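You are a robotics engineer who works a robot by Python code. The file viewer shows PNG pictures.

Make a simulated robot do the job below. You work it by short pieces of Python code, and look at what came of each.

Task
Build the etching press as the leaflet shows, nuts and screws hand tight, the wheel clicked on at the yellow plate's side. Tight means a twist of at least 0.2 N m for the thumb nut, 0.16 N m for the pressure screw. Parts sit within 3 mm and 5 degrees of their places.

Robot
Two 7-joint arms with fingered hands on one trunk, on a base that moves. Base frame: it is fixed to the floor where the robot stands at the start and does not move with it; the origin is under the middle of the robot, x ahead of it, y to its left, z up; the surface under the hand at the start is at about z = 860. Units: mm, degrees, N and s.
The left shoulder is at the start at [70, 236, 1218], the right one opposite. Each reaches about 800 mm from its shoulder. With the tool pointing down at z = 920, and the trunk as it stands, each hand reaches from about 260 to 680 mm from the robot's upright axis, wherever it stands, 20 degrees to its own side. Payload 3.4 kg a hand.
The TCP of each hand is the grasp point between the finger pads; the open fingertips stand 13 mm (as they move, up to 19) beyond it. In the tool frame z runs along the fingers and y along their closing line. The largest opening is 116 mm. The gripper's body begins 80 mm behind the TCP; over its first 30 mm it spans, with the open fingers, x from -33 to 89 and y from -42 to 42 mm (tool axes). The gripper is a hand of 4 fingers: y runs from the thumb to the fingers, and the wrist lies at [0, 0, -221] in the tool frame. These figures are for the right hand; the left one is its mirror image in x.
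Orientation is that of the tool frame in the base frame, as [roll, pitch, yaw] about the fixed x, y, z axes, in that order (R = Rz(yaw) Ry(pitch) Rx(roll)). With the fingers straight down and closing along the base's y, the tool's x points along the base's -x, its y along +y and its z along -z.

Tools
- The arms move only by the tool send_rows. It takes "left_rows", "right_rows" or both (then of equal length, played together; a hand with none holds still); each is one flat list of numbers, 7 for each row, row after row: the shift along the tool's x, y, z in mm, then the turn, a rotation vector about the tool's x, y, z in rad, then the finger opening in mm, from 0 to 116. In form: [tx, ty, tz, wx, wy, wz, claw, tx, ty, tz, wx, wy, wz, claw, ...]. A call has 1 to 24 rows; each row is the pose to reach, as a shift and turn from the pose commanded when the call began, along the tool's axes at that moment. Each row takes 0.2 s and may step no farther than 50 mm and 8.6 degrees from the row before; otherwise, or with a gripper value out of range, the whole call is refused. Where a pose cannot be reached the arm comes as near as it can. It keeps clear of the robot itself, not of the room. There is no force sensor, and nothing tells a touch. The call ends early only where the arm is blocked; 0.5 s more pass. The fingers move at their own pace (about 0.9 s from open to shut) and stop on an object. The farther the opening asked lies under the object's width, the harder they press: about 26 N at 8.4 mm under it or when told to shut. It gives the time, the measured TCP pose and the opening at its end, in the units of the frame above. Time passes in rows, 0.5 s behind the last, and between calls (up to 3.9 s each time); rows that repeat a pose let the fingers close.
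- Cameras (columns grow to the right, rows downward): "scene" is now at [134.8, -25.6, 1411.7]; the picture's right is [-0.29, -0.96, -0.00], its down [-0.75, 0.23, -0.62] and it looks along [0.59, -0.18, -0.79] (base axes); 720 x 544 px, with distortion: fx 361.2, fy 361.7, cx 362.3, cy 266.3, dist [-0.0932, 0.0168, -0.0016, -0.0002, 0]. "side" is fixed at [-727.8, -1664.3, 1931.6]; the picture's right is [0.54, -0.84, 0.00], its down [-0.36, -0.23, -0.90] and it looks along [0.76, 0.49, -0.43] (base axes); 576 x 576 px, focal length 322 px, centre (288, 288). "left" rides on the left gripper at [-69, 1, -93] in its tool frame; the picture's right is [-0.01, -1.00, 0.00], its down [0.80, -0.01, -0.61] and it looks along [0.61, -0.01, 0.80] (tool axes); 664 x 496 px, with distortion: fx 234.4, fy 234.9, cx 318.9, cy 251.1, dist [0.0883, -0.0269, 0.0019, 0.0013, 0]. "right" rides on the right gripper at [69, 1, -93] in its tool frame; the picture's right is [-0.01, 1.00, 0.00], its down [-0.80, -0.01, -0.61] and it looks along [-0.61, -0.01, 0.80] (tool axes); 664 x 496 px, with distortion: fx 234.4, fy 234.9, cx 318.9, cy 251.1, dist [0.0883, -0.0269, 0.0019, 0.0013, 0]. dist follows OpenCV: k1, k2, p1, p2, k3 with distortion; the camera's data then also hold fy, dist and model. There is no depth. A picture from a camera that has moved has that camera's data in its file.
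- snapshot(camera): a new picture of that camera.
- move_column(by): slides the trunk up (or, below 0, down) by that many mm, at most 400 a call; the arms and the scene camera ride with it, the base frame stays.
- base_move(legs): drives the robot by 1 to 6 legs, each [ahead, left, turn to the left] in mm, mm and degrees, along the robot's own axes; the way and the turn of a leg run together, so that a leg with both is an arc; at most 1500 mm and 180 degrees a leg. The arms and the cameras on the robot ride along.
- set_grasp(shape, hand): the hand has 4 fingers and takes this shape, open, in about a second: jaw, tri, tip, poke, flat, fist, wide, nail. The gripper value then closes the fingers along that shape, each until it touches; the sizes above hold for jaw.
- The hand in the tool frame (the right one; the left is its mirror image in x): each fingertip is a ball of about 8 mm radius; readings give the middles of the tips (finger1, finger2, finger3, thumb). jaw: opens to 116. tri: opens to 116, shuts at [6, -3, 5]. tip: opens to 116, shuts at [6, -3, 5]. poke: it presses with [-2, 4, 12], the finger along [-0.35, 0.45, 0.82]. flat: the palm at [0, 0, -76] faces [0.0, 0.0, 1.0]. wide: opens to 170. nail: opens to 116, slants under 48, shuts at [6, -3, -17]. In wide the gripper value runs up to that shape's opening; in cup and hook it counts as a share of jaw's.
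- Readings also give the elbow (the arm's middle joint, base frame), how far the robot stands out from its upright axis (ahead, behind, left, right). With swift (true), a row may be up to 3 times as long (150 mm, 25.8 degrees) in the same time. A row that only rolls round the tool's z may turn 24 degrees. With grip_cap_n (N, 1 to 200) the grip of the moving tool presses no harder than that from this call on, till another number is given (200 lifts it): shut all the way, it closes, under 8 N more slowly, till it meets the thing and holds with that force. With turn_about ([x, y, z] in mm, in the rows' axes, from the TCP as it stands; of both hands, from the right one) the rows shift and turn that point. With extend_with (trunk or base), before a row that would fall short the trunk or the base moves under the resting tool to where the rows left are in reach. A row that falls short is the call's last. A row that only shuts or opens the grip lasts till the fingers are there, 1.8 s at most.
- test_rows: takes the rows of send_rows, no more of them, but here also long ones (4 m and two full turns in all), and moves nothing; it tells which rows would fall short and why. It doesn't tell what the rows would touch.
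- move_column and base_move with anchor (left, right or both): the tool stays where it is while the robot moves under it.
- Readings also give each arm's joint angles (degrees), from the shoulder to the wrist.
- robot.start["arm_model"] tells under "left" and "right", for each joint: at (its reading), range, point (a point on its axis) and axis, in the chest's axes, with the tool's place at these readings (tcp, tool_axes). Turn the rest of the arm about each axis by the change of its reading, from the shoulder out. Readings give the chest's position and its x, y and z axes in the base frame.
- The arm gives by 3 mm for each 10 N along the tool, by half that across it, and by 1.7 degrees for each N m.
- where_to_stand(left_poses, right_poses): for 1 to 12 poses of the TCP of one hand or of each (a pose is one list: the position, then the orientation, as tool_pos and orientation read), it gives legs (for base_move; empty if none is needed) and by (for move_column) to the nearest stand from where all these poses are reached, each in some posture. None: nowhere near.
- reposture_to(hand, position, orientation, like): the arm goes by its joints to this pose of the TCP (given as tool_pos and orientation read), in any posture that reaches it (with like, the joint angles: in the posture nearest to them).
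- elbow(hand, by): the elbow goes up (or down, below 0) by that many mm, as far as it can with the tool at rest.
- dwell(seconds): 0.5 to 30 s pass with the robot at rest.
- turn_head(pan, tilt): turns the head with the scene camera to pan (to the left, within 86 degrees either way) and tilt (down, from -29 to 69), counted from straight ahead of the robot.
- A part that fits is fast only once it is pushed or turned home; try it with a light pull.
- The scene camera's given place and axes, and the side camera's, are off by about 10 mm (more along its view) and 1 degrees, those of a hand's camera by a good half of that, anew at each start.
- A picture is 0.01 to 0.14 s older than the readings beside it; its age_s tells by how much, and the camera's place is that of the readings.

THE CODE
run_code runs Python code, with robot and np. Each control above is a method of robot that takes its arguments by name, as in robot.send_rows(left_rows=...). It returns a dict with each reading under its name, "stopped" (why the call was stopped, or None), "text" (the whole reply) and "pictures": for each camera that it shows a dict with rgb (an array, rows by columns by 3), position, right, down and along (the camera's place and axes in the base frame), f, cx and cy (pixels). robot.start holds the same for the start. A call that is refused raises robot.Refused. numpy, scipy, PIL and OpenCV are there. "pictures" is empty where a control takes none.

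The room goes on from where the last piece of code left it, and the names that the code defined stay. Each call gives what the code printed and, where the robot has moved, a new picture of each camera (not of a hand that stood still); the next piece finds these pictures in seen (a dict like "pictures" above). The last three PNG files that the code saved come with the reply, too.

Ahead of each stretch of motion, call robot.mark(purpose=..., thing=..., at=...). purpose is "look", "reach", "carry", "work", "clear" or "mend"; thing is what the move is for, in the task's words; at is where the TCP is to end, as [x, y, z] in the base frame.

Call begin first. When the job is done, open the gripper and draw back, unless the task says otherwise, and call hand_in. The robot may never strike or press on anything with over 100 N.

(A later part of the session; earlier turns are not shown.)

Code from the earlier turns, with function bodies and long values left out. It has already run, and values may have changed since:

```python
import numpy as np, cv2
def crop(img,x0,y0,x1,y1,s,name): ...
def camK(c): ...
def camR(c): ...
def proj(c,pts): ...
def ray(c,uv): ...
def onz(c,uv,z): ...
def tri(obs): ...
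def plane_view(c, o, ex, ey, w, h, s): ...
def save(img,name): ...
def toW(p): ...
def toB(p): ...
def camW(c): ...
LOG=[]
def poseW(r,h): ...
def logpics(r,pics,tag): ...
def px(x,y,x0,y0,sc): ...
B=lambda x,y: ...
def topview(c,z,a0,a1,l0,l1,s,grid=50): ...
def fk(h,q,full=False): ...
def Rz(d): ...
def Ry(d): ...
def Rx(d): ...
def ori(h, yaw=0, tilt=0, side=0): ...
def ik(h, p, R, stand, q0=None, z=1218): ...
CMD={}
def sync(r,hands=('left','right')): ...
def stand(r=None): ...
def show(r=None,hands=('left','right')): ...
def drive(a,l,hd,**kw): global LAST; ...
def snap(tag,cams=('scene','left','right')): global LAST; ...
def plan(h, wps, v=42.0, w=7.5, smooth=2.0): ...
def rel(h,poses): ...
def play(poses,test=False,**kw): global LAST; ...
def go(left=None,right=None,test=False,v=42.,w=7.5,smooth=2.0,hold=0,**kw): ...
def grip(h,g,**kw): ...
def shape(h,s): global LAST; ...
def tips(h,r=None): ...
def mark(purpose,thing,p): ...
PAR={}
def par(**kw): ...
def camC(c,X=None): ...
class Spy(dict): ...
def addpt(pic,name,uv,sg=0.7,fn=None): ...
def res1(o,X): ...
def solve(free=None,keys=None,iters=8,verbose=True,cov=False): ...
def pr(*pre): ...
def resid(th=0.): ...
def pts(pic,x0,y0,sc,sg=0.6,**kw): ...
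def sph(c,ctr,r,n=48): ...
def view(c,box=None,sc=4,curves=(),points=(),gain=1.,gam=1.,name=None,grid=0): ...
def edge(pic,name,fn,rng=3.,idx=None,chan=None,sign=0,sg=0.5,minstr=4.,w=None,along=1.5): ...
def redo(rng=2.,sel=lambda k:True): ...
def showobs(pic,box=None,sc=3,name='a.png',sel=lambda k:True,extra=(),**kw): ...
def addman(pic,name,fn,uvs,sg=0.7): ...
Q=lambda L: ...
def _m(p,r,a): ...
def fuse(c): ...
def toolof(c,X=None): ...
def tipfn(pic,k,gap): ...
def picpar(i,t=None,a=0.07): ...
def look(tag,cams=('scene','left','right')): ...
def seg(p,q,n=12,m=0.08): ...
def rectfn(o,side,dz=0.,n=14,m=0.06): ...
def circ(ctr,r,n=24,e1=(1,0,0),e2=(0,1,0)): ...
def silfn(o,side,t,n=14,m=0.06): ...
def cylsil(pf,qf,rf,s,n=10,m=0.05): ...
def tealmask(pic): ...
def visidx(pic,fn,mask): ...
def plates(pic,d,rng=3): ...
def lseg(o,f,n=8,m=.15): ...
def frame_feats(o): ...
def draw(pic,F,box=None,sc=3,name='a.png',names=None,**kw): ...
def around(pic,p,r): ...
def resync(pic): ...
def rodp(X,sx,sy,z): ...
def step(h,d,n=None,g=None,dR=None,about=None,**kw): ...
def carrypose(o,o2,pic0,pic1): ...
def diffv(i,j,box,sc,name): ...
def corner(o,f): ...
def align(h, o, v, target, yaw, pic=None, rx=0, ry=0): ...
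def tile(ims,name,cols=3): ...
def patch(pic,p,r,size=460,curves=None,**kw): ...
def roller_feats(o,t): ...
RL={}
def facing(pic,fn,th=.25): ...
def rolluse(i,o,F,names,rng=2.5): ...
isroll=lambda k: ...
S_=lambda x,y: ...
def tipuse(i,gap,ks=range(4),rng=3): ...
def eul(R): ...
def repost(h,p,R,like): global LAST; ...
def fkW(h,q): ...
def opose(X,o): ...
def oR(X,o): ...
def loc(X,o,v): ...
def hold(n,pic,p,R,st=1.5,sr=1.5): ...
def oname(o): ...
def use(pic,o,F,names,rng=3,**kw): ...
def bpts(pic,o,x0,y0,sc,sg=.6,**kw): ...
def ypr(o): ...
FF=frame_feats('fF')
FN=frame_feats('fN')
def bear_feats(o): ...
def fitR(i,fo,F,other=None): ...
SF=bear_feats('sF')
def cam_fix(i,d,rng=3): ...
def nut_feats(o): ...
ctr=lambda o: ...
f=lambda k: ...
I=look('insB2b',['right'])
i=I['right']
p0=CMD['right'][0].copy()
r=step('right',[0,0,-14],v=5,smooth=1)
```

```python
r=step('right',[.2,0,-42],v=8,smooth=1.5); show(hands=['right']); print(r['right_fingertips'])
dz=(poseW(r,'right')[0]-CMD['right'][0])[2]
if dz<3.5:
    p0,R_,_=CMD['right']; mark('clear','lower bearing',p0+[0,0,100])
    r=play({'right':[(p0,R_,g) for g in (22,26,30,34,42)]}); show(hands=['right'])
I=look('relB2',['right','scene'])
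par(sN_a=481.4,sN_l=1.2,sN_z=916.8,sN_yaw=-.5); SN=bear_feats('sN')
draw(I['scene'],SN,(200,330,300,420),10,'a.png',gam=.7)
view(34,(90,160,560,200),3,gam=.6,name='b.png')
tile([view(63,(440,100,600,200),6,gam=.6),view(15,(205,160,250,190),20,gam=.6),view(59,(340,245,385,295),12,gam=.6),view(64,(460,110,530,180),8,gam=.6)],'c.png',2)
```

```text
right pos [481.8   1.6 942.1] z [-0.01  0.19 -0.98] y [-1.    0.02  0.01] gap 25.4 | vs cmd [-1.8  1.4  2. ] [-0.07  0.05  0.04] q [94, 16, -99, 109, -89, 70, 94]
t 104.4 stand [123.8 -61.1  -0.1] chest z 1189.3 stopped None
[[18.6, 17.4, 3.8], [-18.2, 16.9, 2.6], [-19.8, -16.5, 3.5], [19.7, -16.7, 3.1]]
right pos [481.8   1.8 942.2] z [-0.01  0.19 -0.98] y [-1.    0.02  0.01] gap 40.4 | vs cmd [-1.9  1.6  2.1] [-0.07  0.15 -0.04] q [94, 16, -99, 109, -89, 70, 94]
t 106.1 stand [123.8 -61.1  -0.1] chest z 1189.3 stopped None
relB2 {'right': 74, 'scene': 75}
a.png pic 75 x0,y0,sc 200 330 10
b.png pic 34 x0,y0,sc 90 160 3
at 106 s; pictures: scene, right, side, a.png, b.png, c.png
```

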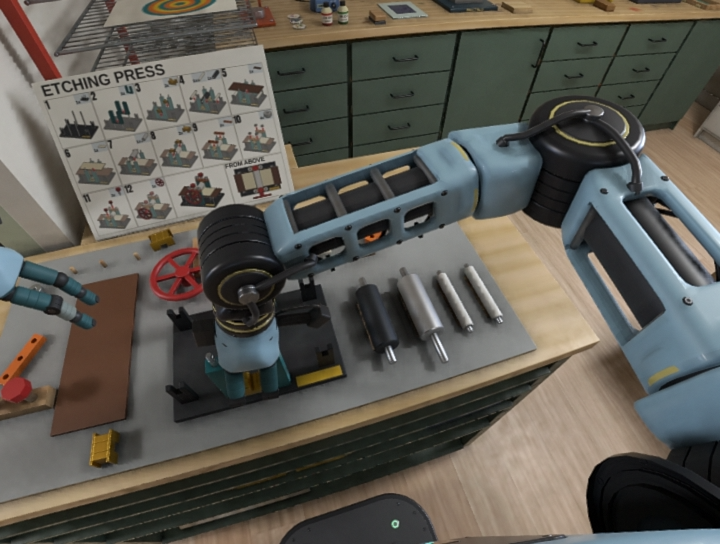

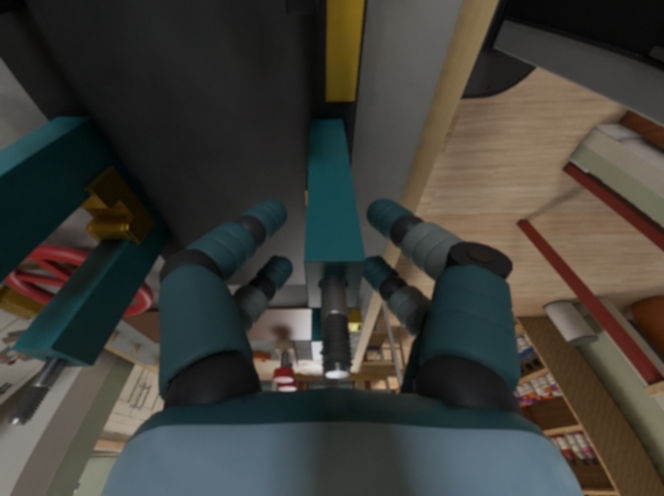

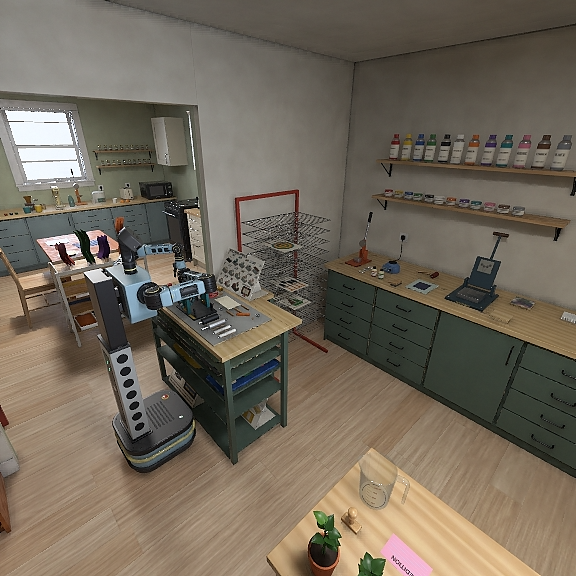

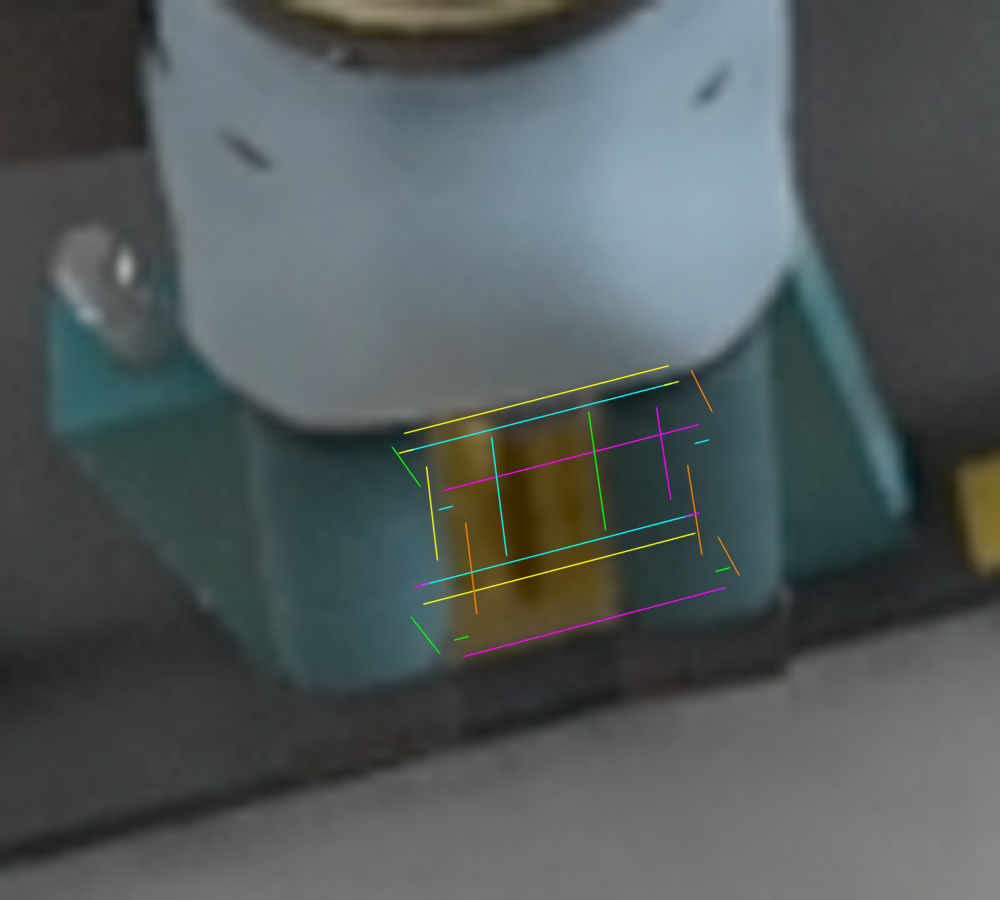

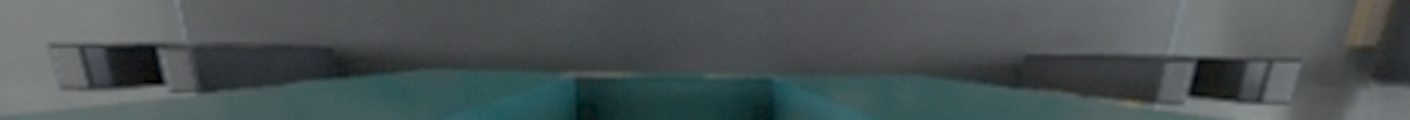

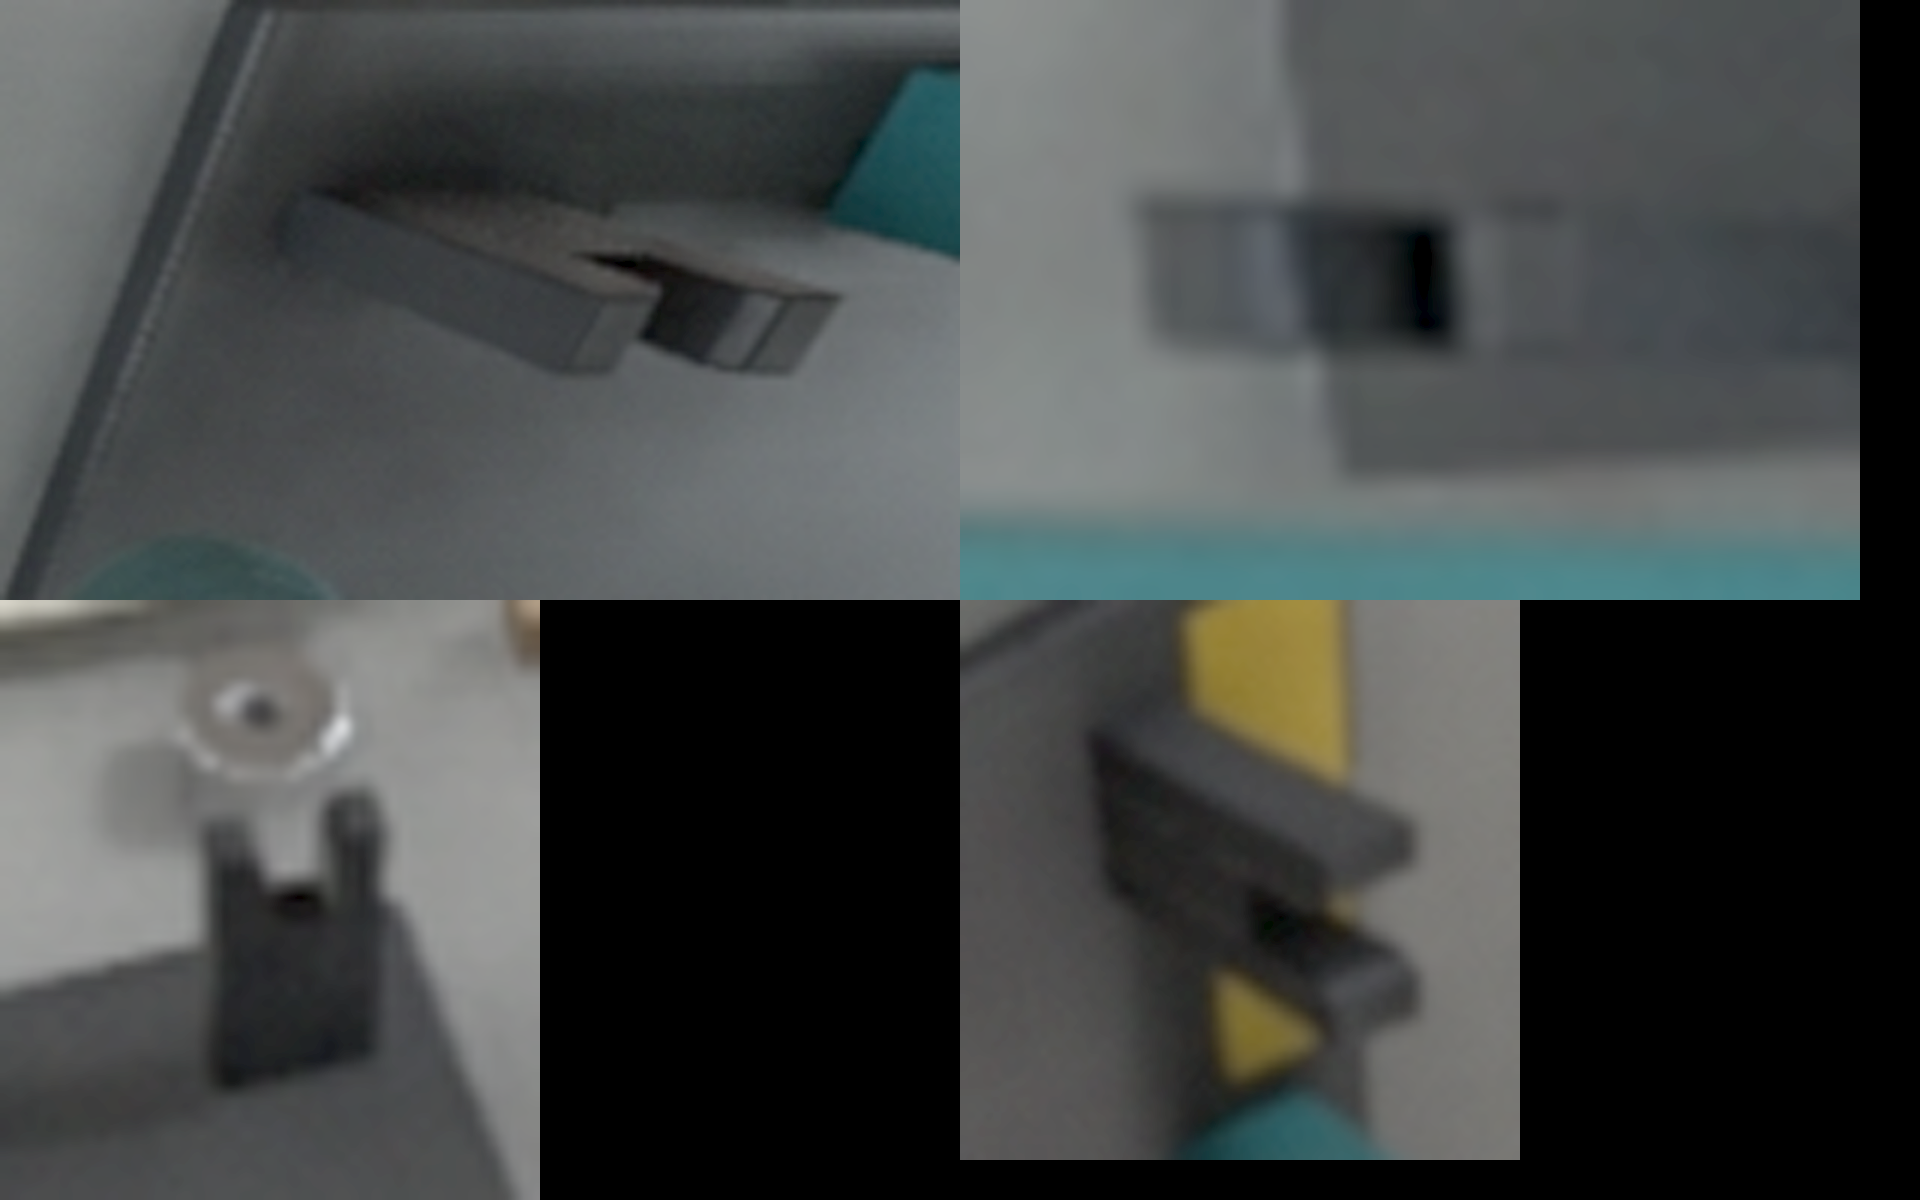

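```python
par(fk_A=58.5,fk_L=100,fk_W=22,fk_T=8,fk_z=935,fk_n=9,fk_d=921)
def fkp(X,sx,sy,da,dl,z): return np.array([X['rod_a'],X['rod_l'],0])+Rz(X['rod_yaw'])@np.array([sx*X['fk_A']+da*X['fk_T']/2,sy*X['fk_L']+dl,0])+[0,0,z]
def fkpt(pic,x0,y0,sc,sx,sy,L):
    picpar(pic)
    for da,dl,kind,uv in L:
        addpt(pic,f'fk{sx}{sy}{da}{dl}{kind}',px(*uv,x0,y0,sc),.6,lambda X,c,da=da,dl=dl,kind=kind:fkp(X,sx,sy,da,dl*X['fk_n' if kind=='d' else 'fk_W']/2,X[{'t':'fk_z','d':'fk_d','b':'base_z'}[kind]])[None])
fkpt(63,440,100,6,1,1,[(1,1,'t',(600,296)),(-1,1,'t',(568,373)),(1,-1,'t',(838,296)),(-1,-1,'t',(793,375)),(1,1,'d',(577,256)),(1,-1,'d',(636,258))])
fkpt(34,90,160,3,-1,1,[(1,1,'t',(50,45)),(-1,1,'t',(62,89)),(1,-1,'t',(190,46)),(-1,-1,'t',(197,92))])
fkpt(34,90,160,3,-1,-1,[(1,1,'t',(1162,58)),(-1,1,'t',(1157,103)),(1,-1,'t',(1301,60)),(-1,-1,'t',(1290,103))])
fkpt(15,205,160,20,1,1,[(1,1,'t',(178,202)),(-1,1,'t',(192,345))])
fkpt(59,340,245,12,1,-1,[(1,1,'t',(202,215)),(1,-1,'t',(378,188)),(-1,1,'b',(215,490)),(-1,-1,'b',(380,455))])
plates(63,dict(bed='NLR',base='FL',mat='L'),3); plates(59,dict(mat='NL',bed='NR',base='NLR',yel='NFLR'),3)
solve();pr('fk_','rod_','RD','RS','W1','W2','rw_','rd_','mat_z','base_z')
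R0r=ori('right',-.25,0)
go(right=[(CMD['right'][0]+[0,0,100],None,42),([520,-120,1050],ori('right',45),50),([538.7,-193.6,980],R0r,52),([538.7,-193.6,892],R0r,52),([549,-193,1040],R0r,52),([549,0,1040],R0r,52),([549,0,915],R0r,52),([549,0,1040],R0r,52),([549,100,1040],R0r,52),([549,100,925],R0r,52)],test=True);
```

```text
rms px 0.491 n 470
fk_ A=60.42(0.24) L=100.19(0.19) W=23.44(0.21) T=7.57(0.17) z=936.91(0.42) n=6.33(0.55) d=920.76(0.56)
rod_ a=549.11(0.17) l=0.57(0.16) z=1011.35(0.45) yaw=-0.18(0.05) A=136.16(0.18) L=64.32(0.15) r=3.88(0.06) rt=3.59(0.12)
RD a=538.11(0.23) l=-193.13(0.18) z=890.40(0.41) yaw=-0.01(0.12)
RS a=538.17(0.24) l=-268.15(0.24) z=889.73(0.43) yaw=-0.02(0.09)
W1 a=537.72(0.26) l=-333.69(0.35) z=879.41(0.49) yaw=-0.44(0.12)
W2 a=537.53(0.29) l=-388.92(0.45) z=879.01(0.53) yaw=-0.87(0.15)
rw_ B=106.82(0.26) R=8.91(0.07) r=2.94(0.06) N=62.85(0.21) F=62.87(0.20)
rd_ B=106.20(0.32) R=19.62(0.14) r=4.86(0.06) N=79.30(0.29) F=79.43(0.29)
mat_z =869.08(0.39)
base_z =881.40(0.41)
every row is in reach
right fingertips at the last pose, as now bent (base frame): [[543.0, -3.0, 922.0], [580.0, -12.0, 922.0], [567.0, -67.0, 921.0], [529.0, -59.0, 922.0]]
at 106 s; pictures: scene, side
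```

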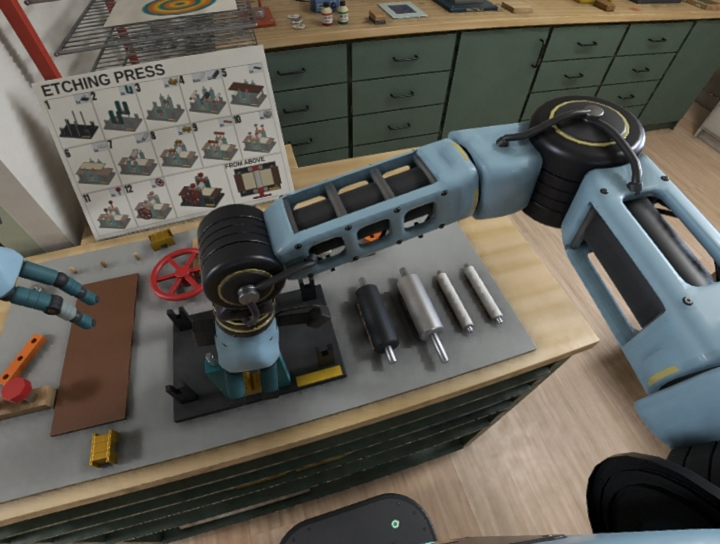

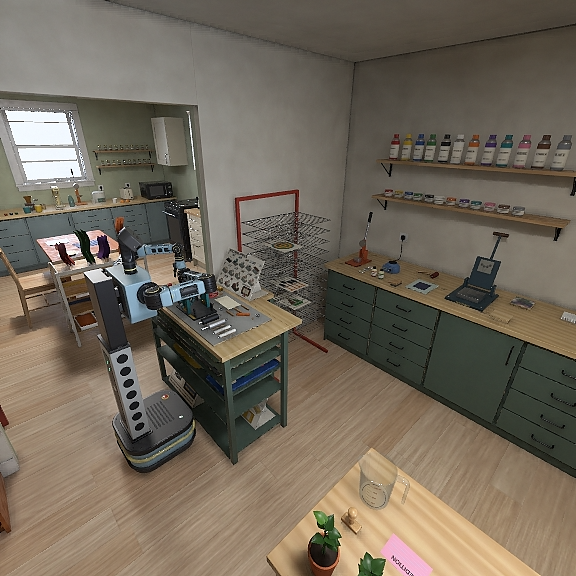

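```python
p0=CMD['right'][0].copy(); R0r=ori('right',-.1,0); pD=np.array([538.1,-193.2,892.])
mark('reach','lower roller',pD)
r=go(right=[(p0+[0,0,95],None,42,28),([505,-110,1050],ori('right',50,5),50),(pD+[0,0,100],R0r,54),(pD+[0,0,40],R0r,54,25)]); show(hands=['right'])
I=look('overRD',['right','scene']); i=I['right']
for o in ('RD','RS','W1'): rolluse(i,o,RL[o],'bodya bodyb eN eF shNa shNb tN',4)
plates(i,dict(base='RF',yel='NFR',felt='N'),4); cam_fix(I['scene'],dict(mat='NR',bed='NLR',base='NL',yel='NFLR'))
solve(verbose=False);redo(1.5,lambda k:k[0]==i);solve();pr('RD','rd_')
p,R=toolof(i);print(p,p-CMD['right'][0])
draw(i,RL['RD'],(180,20,480,300),4,'a.png',gam=.8);draw(I['scene'],[SN,SF],(200,270,300,420),8,'b.png',gam=.7);
```

```text
right pos [ 536.1 -192.8  932.8] z [-0. -0. -1.] y [-0.  1. -0.] gap 53.6 | vs cmd [-2.   0.4  0.8] [-0.1  0.1  0.3] q [100, 43, -107, 116, -88, 78, 161]
t 110.7 stand [123.8 -61.1  -0.1] chest z 1191.6 stopped None
overRD {'right': 76, 'scene': 77}
rms px 0.497 n 482
RD a=538.37(0.19) l=-193.25(0.16) z=890.17(0.40) yaw=0.14(0.09)
rd_ B=105.53(0.19) R=19.63(0.11) r=4.79(0.06) N=79.68(0.16) F=79.18(0.26)
[ 536.07 -193.88  932.74] [-2.03 -0.68  0.74]
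a.png pic 76 x0,y0,sc 180 20 4
b.png pic 77 x0,y0,sc 200 270 8
at 111 s; pictures: scene, right, side, a.png, b.png
```

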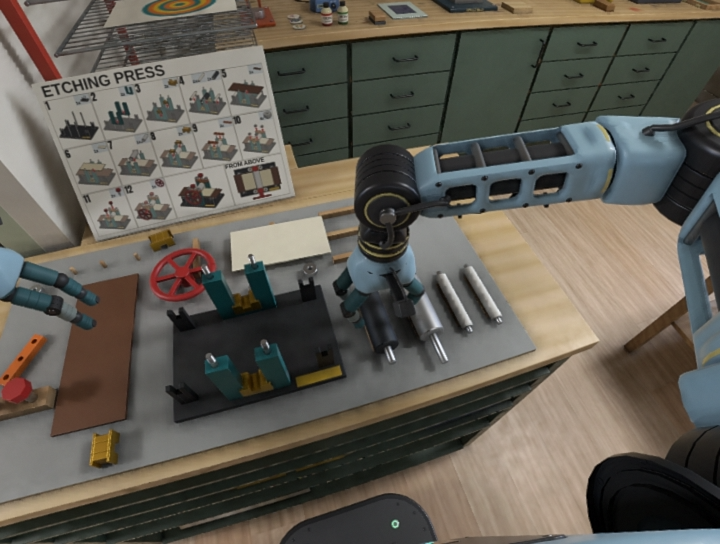

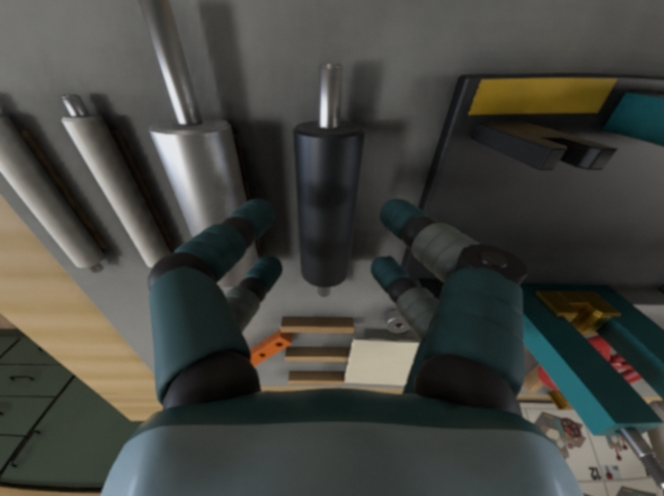

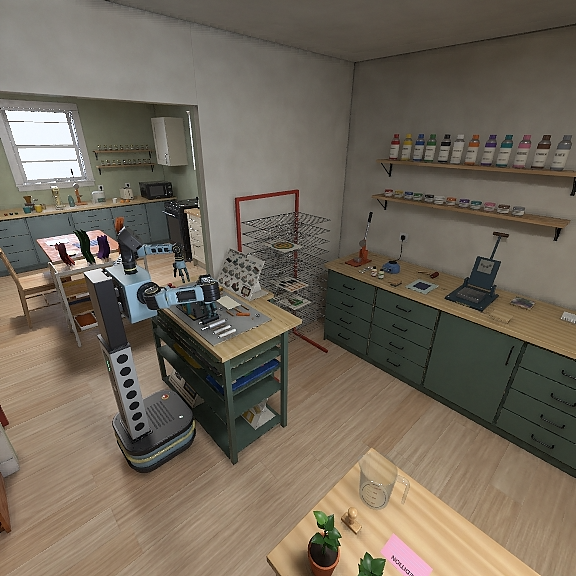

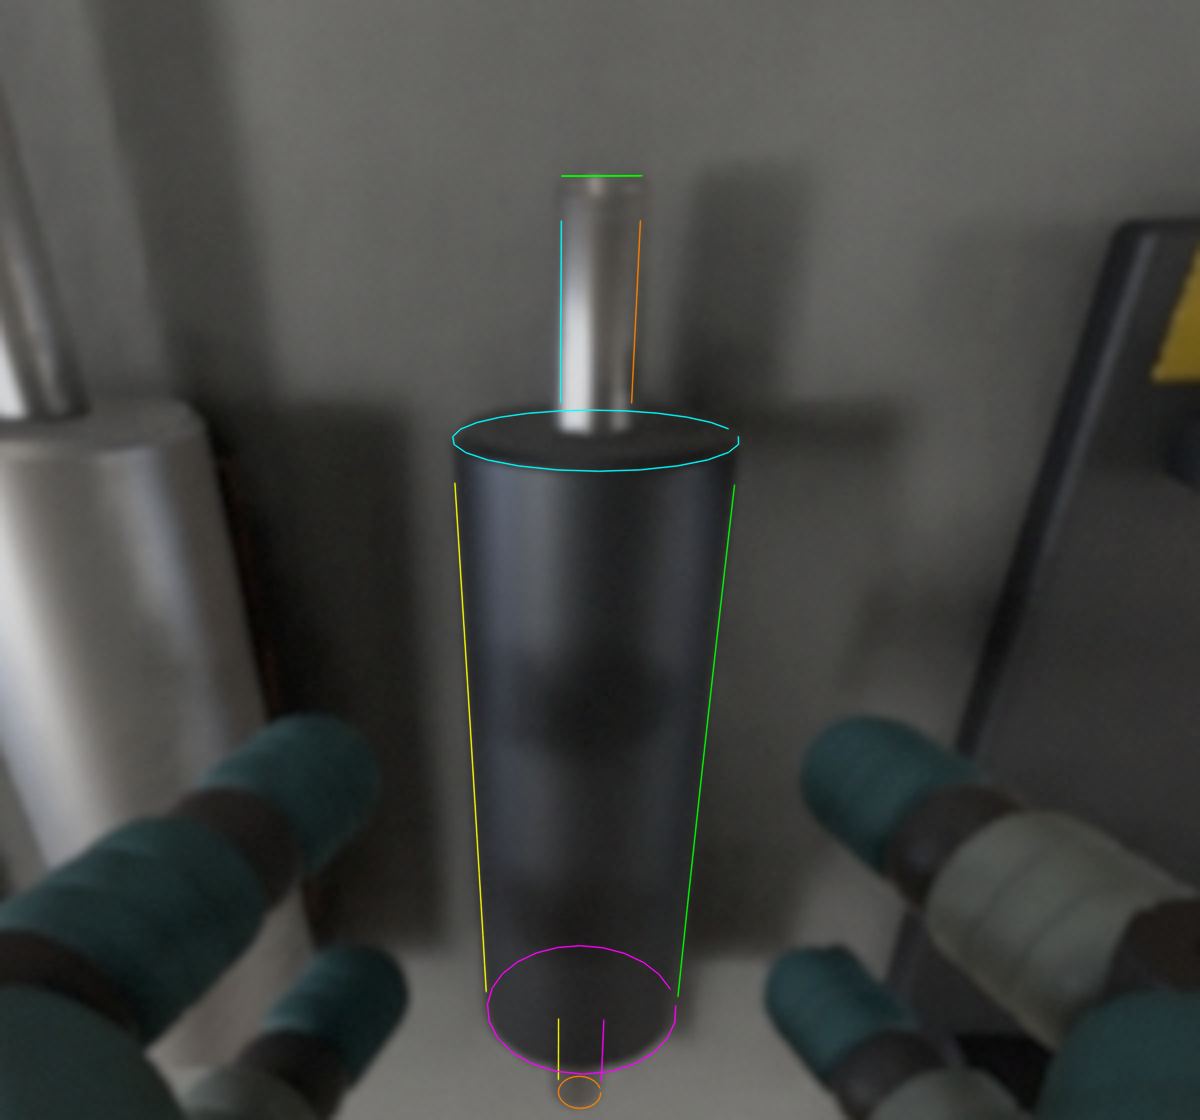

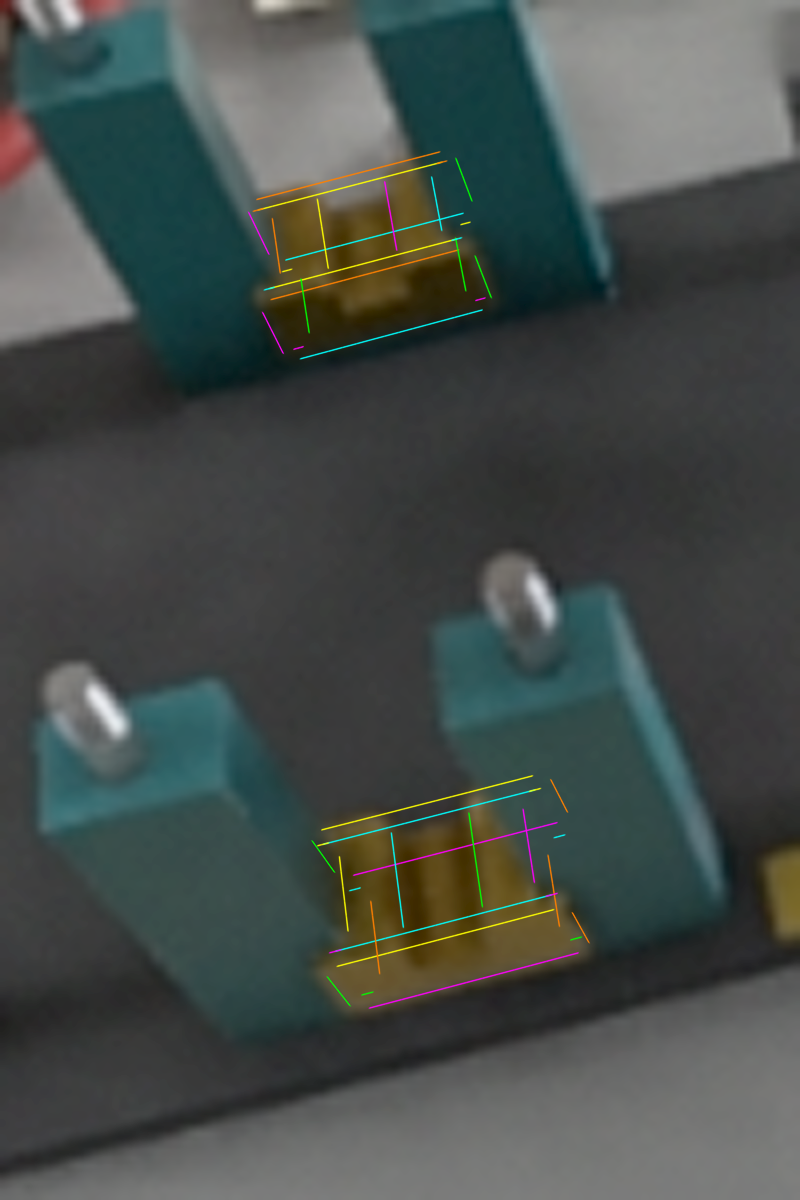

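```python
resync(76); R0r=ori('right',0.,0); pD=np.array([538.4,-193.25,892.])
r=go(right=[(pD+[0,0,18],R0r,52,15),(pD,R0r,52,12)],smooth=1.5)
r=play({'right':[(pD,R0r,44),(pD,R0r,28),(pD,R0r,28)]}); show(hands=['right']); print(r['right_fingertips'])
I=look('gripRD',['right']); i=I['right']
hold('g3',i,loc(PAR,'RD',[0,0,0]),Rz(.1),1.,.6); par(g3_rx=(0,.001))
ph=np.array([549.3,.6,965.]); Rp=ori('right',-.45,0); mark('carry','lower roller',[549.3,.6,916])
wp=[(pD+[0,0,30],None,None,15),([545,-185,1050],None,None),([549.3,-20,1052],Rp,None),([549.3,.6,1040],Rp,None,20)]
t=go(right=wp+[([549.3,.6,915],Rp,None)],test=True)
if 'every row' in t['text']:
    r=go(right=wp,v=36); show(hands=['right']); print(r['right_fingertips']); I=look('hoverRD',['right','scene']); i=I['right']; G3=roller_feats(('g3',i),'rd')
    draw(i,[G3,FN,FF],(200,60,460,340),4,'a.png',gam=.8)
```

```text
resync right [-2.03 -0.68  0.74] [-0.21  0.01  0.4 ]
right pos [ 538.8 -193.8  893. ] z [ 0.    0.01 -1.  ] y [0.   1.   0.01] gap 38.8 | vs cmd [ 0.4 -0.6  1. ] [ 0.3 -0.  -0.1] q [95, 42, -110, 114, -93, 73, 162]
t 113.1 stand [123.8 -61.1  -0.1] chest z 1191.6 stopped None
[[19.1, 24.3, 4.0], [-18.0, 23.6, 3.4], [-19.0, -24.9, 4.0], [18.8, -25.1, 2.9]]
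gripRD {'right': 78}
every row is in reach
right fingertips at the last pose, as now bent (base frame): [[523.0, -104.0, 913.0], [559.0, -113.0, 913.0], [547.0, -161.0, 912.0], [510.0, -151.0, 913.0]]
right pos [ 550.9    1.7 1041.4] z [-0.  0. -1.] y [0.01 1.   0.  ] gap 28.5 | vs cmd [1.6 1.1 1.4] [ 0.1   0.2  -0.15] q [108, 4, -96, 84, -72, 87, 168]
t 116.4 stand [123.8 -61.1  -0.1] chest z 1187.8 stopped None
[[19.2, 22.0, 5.3], [-19.4, 22.0, 5.1], [-18.3, -22.6, 4.4], [19.2, -22.6, 4.7]]
hoverRD {'right': 79, 'scene': 80}
a.png pic 79 x0,y0,sc 200 60 4
at 116 s; pictures: scene, right, side, a.png
```

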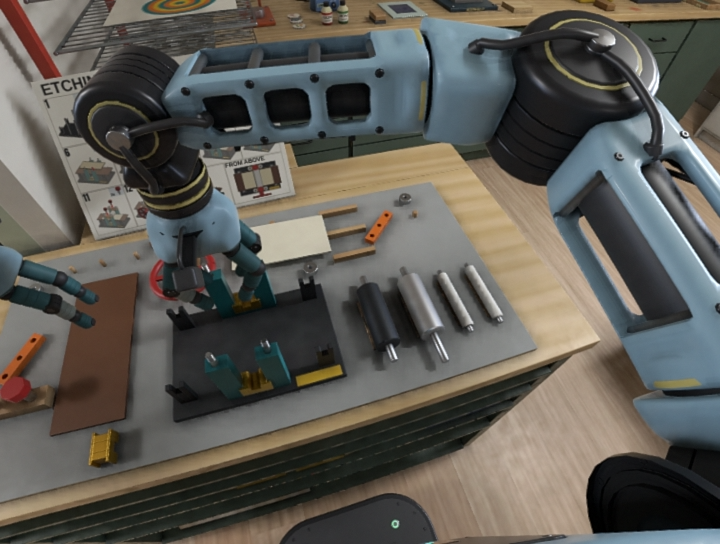

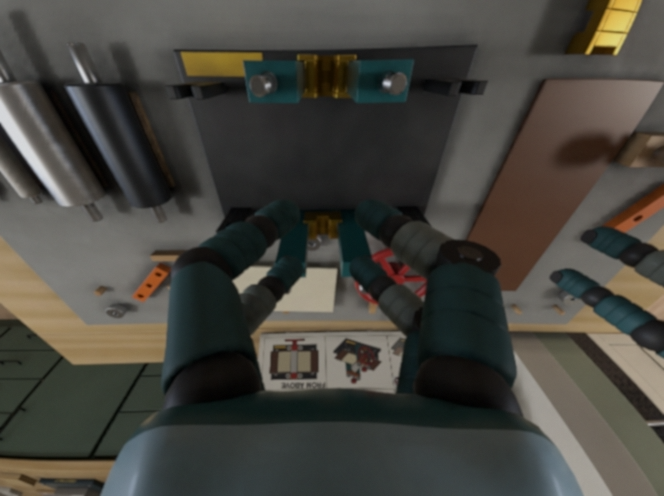

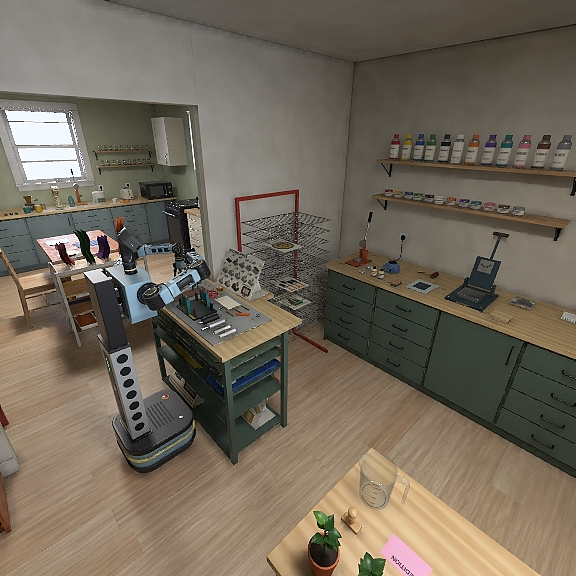

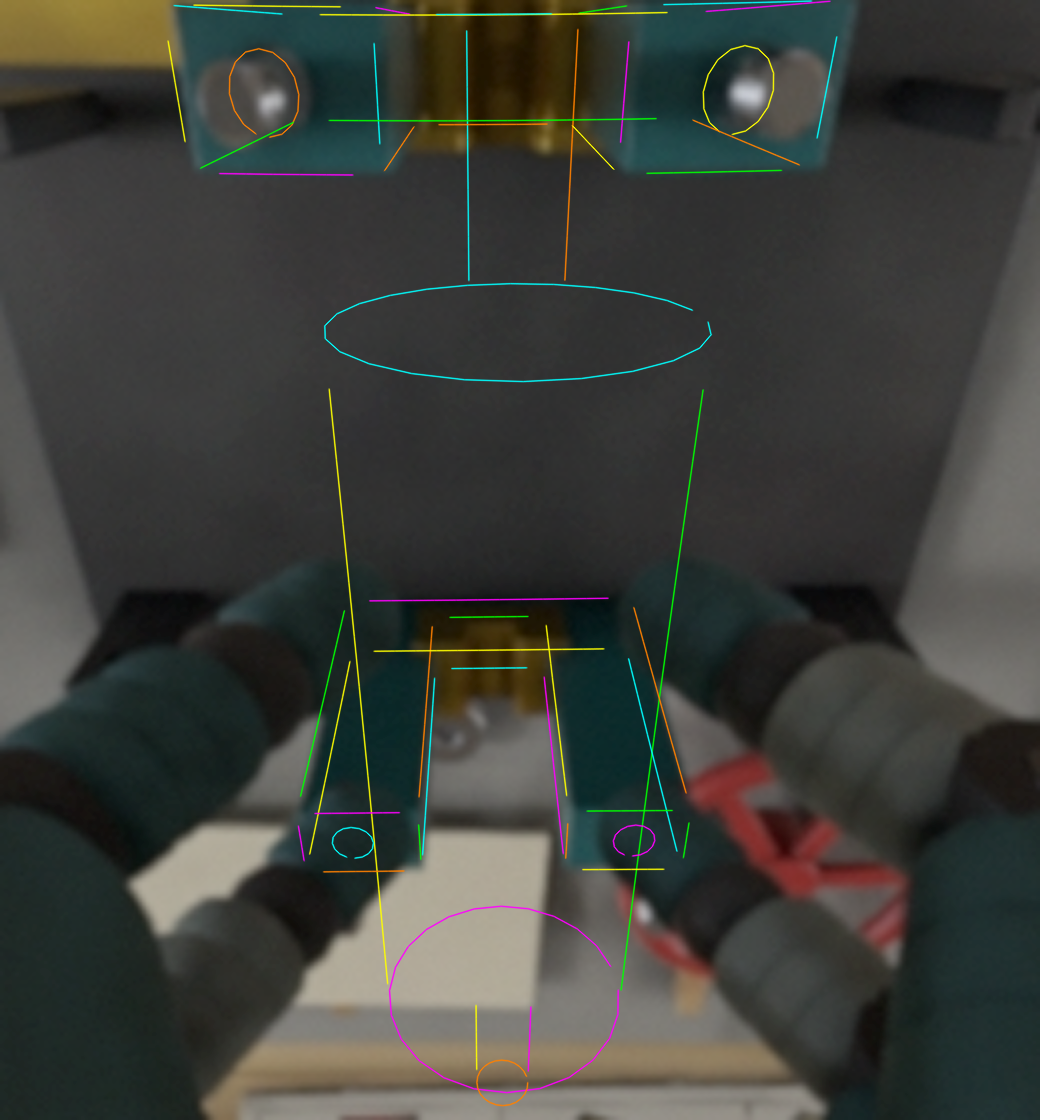

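```python
cam_fix(80,dict(mat='NR',bed='NLR',base='NLR',yel='NFLR'))
draw(78,RL['RD'],(200,60,460,340),4,'a.png',gam=.7); draw(80,[RL['RD'],RL['RS']],(340,255,470,375),8,'b.png',gam=.7)
draw(79,[RL['RD'],RL['RS']],(0,30,200,240),5,'c.png',gam=.7);
```

```text
a.png pic 78 x0,y0,sc 200 60 4
b.png pic 80 x0,y0,sc 340 255 8
c.png pic 79 x0,y0,sc 0 30 5
at 116 s; pictures: a.png, b.png, c.png
```

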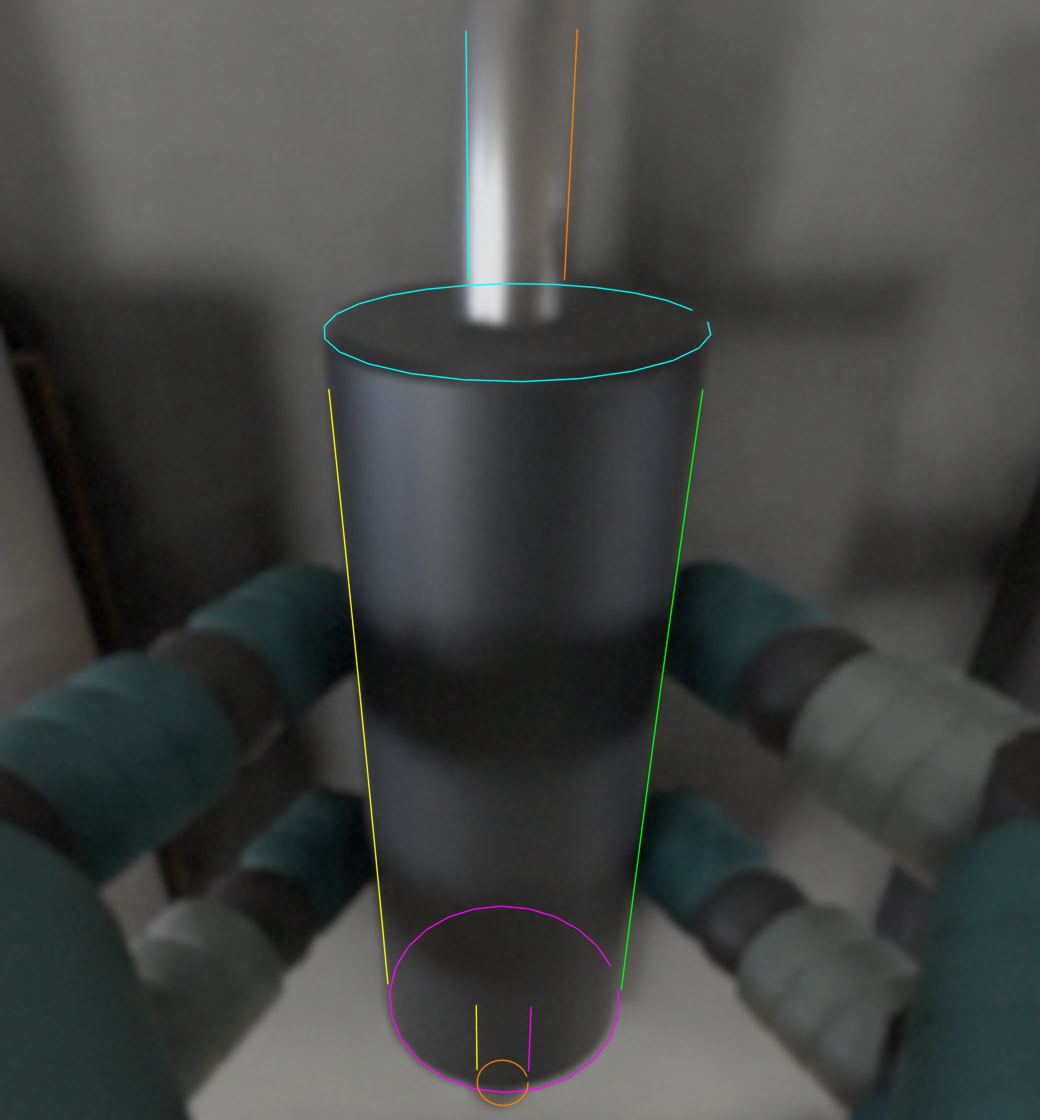

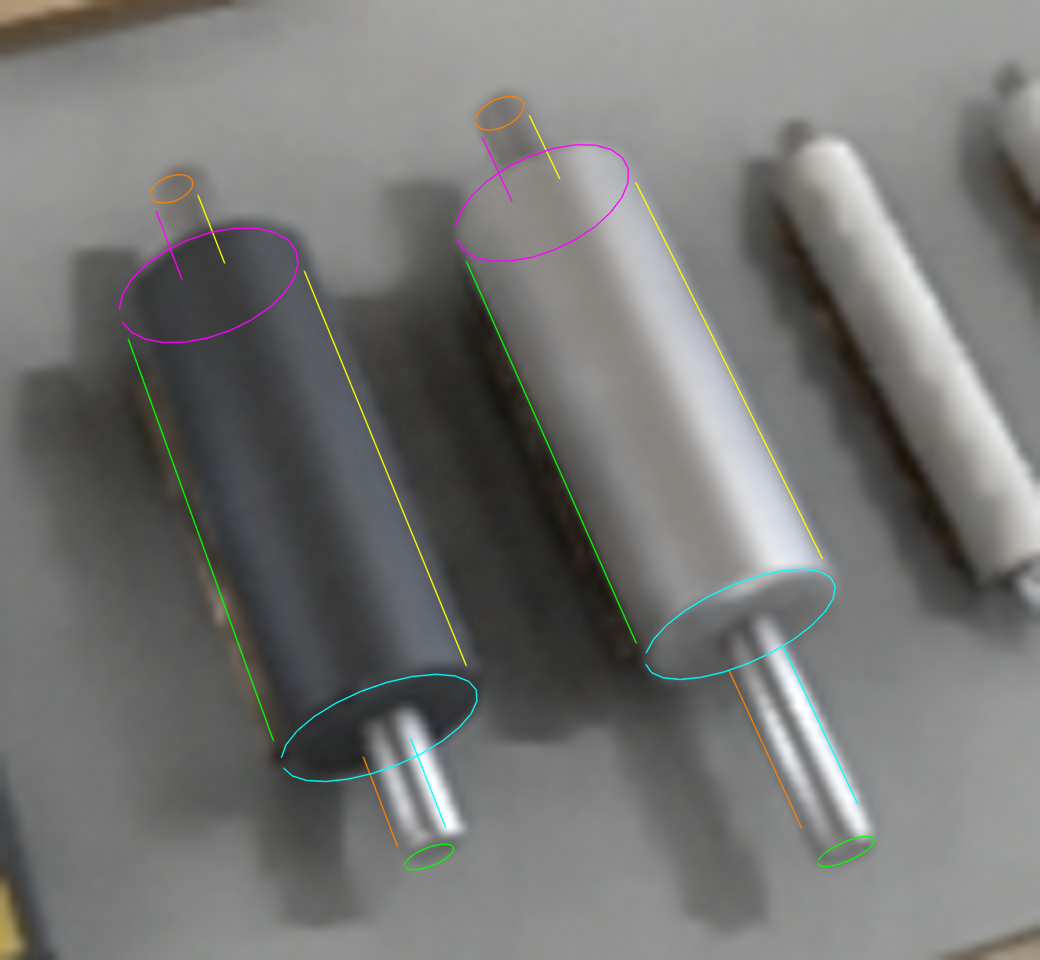

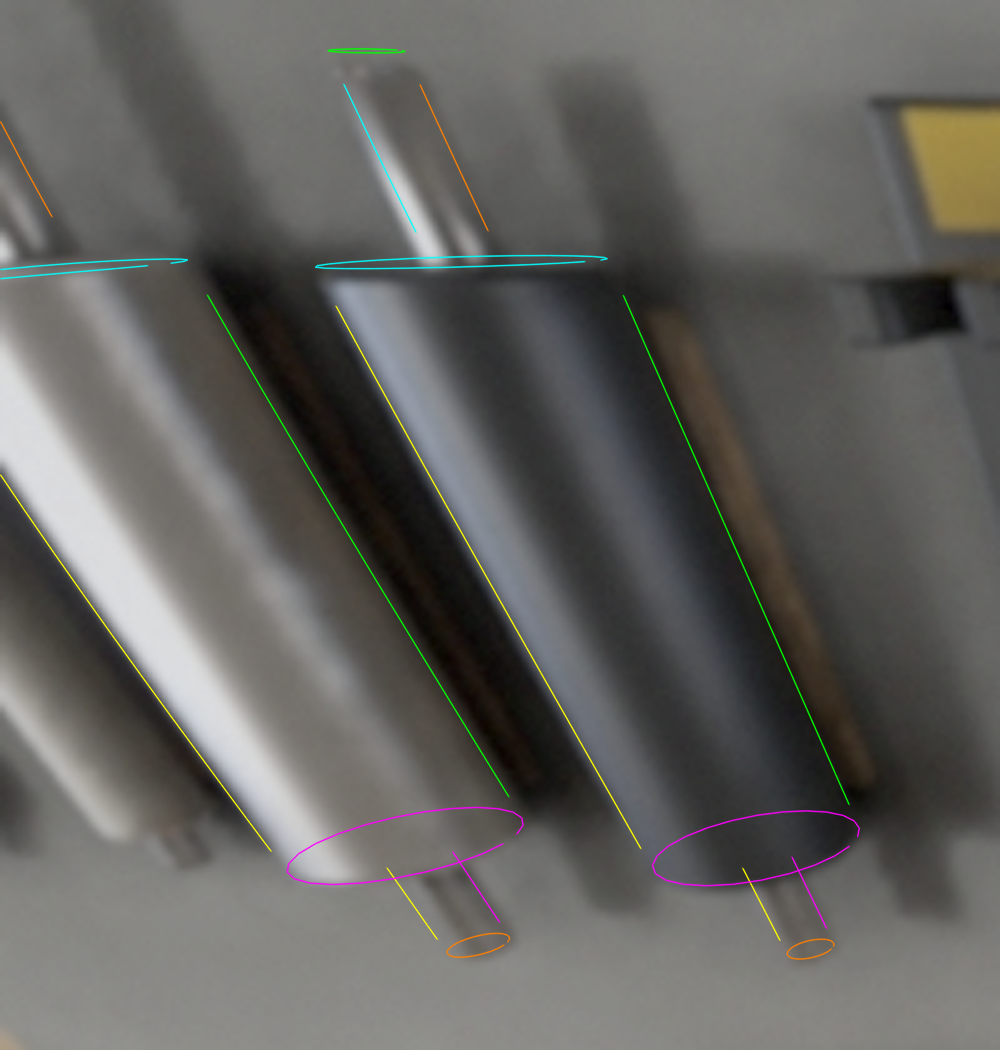

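```python
use(79,'fN',FN,'topFL topFR topOL topOR topNL topNR',2.5,minstr=2); use(79,'fF',FF,'vONL vONR vINL vINR topFL topFR',2.5,minstr=2); plates(79,dict(bed='NR',yel='NFR',base='NL'),3)
solve(lambda k:k.startswith('p79_'))
par(RD2_a=541.4,RD2_l=-194,RD2_z=(890,.5),RD2_yaw=0); RD2=roller_feats('RD2','rd')
for i in (79,80): rolluse(i,'RD2',RD2,'bodya bodyb eN eF tN',3)
solve(lambda k:k.startswith('RD2'));redo(1.5,lambda k:k[1].startswith('RD2'));solve(lambda k:k.startswith('RD2'));pr('RD2')
tile([view(34,(530,20,610,190),6,gam=.6),view(36,(540,0,650,190),5.3,gam=.6),view(76,(200,110,280,300),5.3,gam=.5)],'a.png')
for z in (872,875,878): print(z,onz(camC(LOG[79]),[px(683,311,0,30,5),px(645,313,0,30,5)],z),onz(camC(LOG[34]),[(579,34),(591,33)],z))
```

```text
rms px 0.922 n 6
rms px 1.058 n 4
rms px 0.447 n 4
RD2 a=540.36(0.15) l=-195.50(0.32) z=889.59(0.36) yaw=-0.81(0.39)
872 [[ 493.88 -173.42  872.  ]
 [ 494.26 -180.51  872.  ]] [[ 582.71 -173.28  872.  ]
 [ 583.53 -181.28  872.  ]]
875 [[ 493.67 -171.53  875.  ]
 [ 494.04 -178.54  875.  ]] [[ 581.44 -170.71  875.  ]
 [ 582.24 -178.6   875.  ]]
878 [[ 493.45 -169.64  878.  ]
 [ 493.83 -176.57  878.  ]] [[ 580.16 -168.14  878.  ]
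 [ 580.96 -175.91  878.  ]]
at 116 s; pictures: a.png
```

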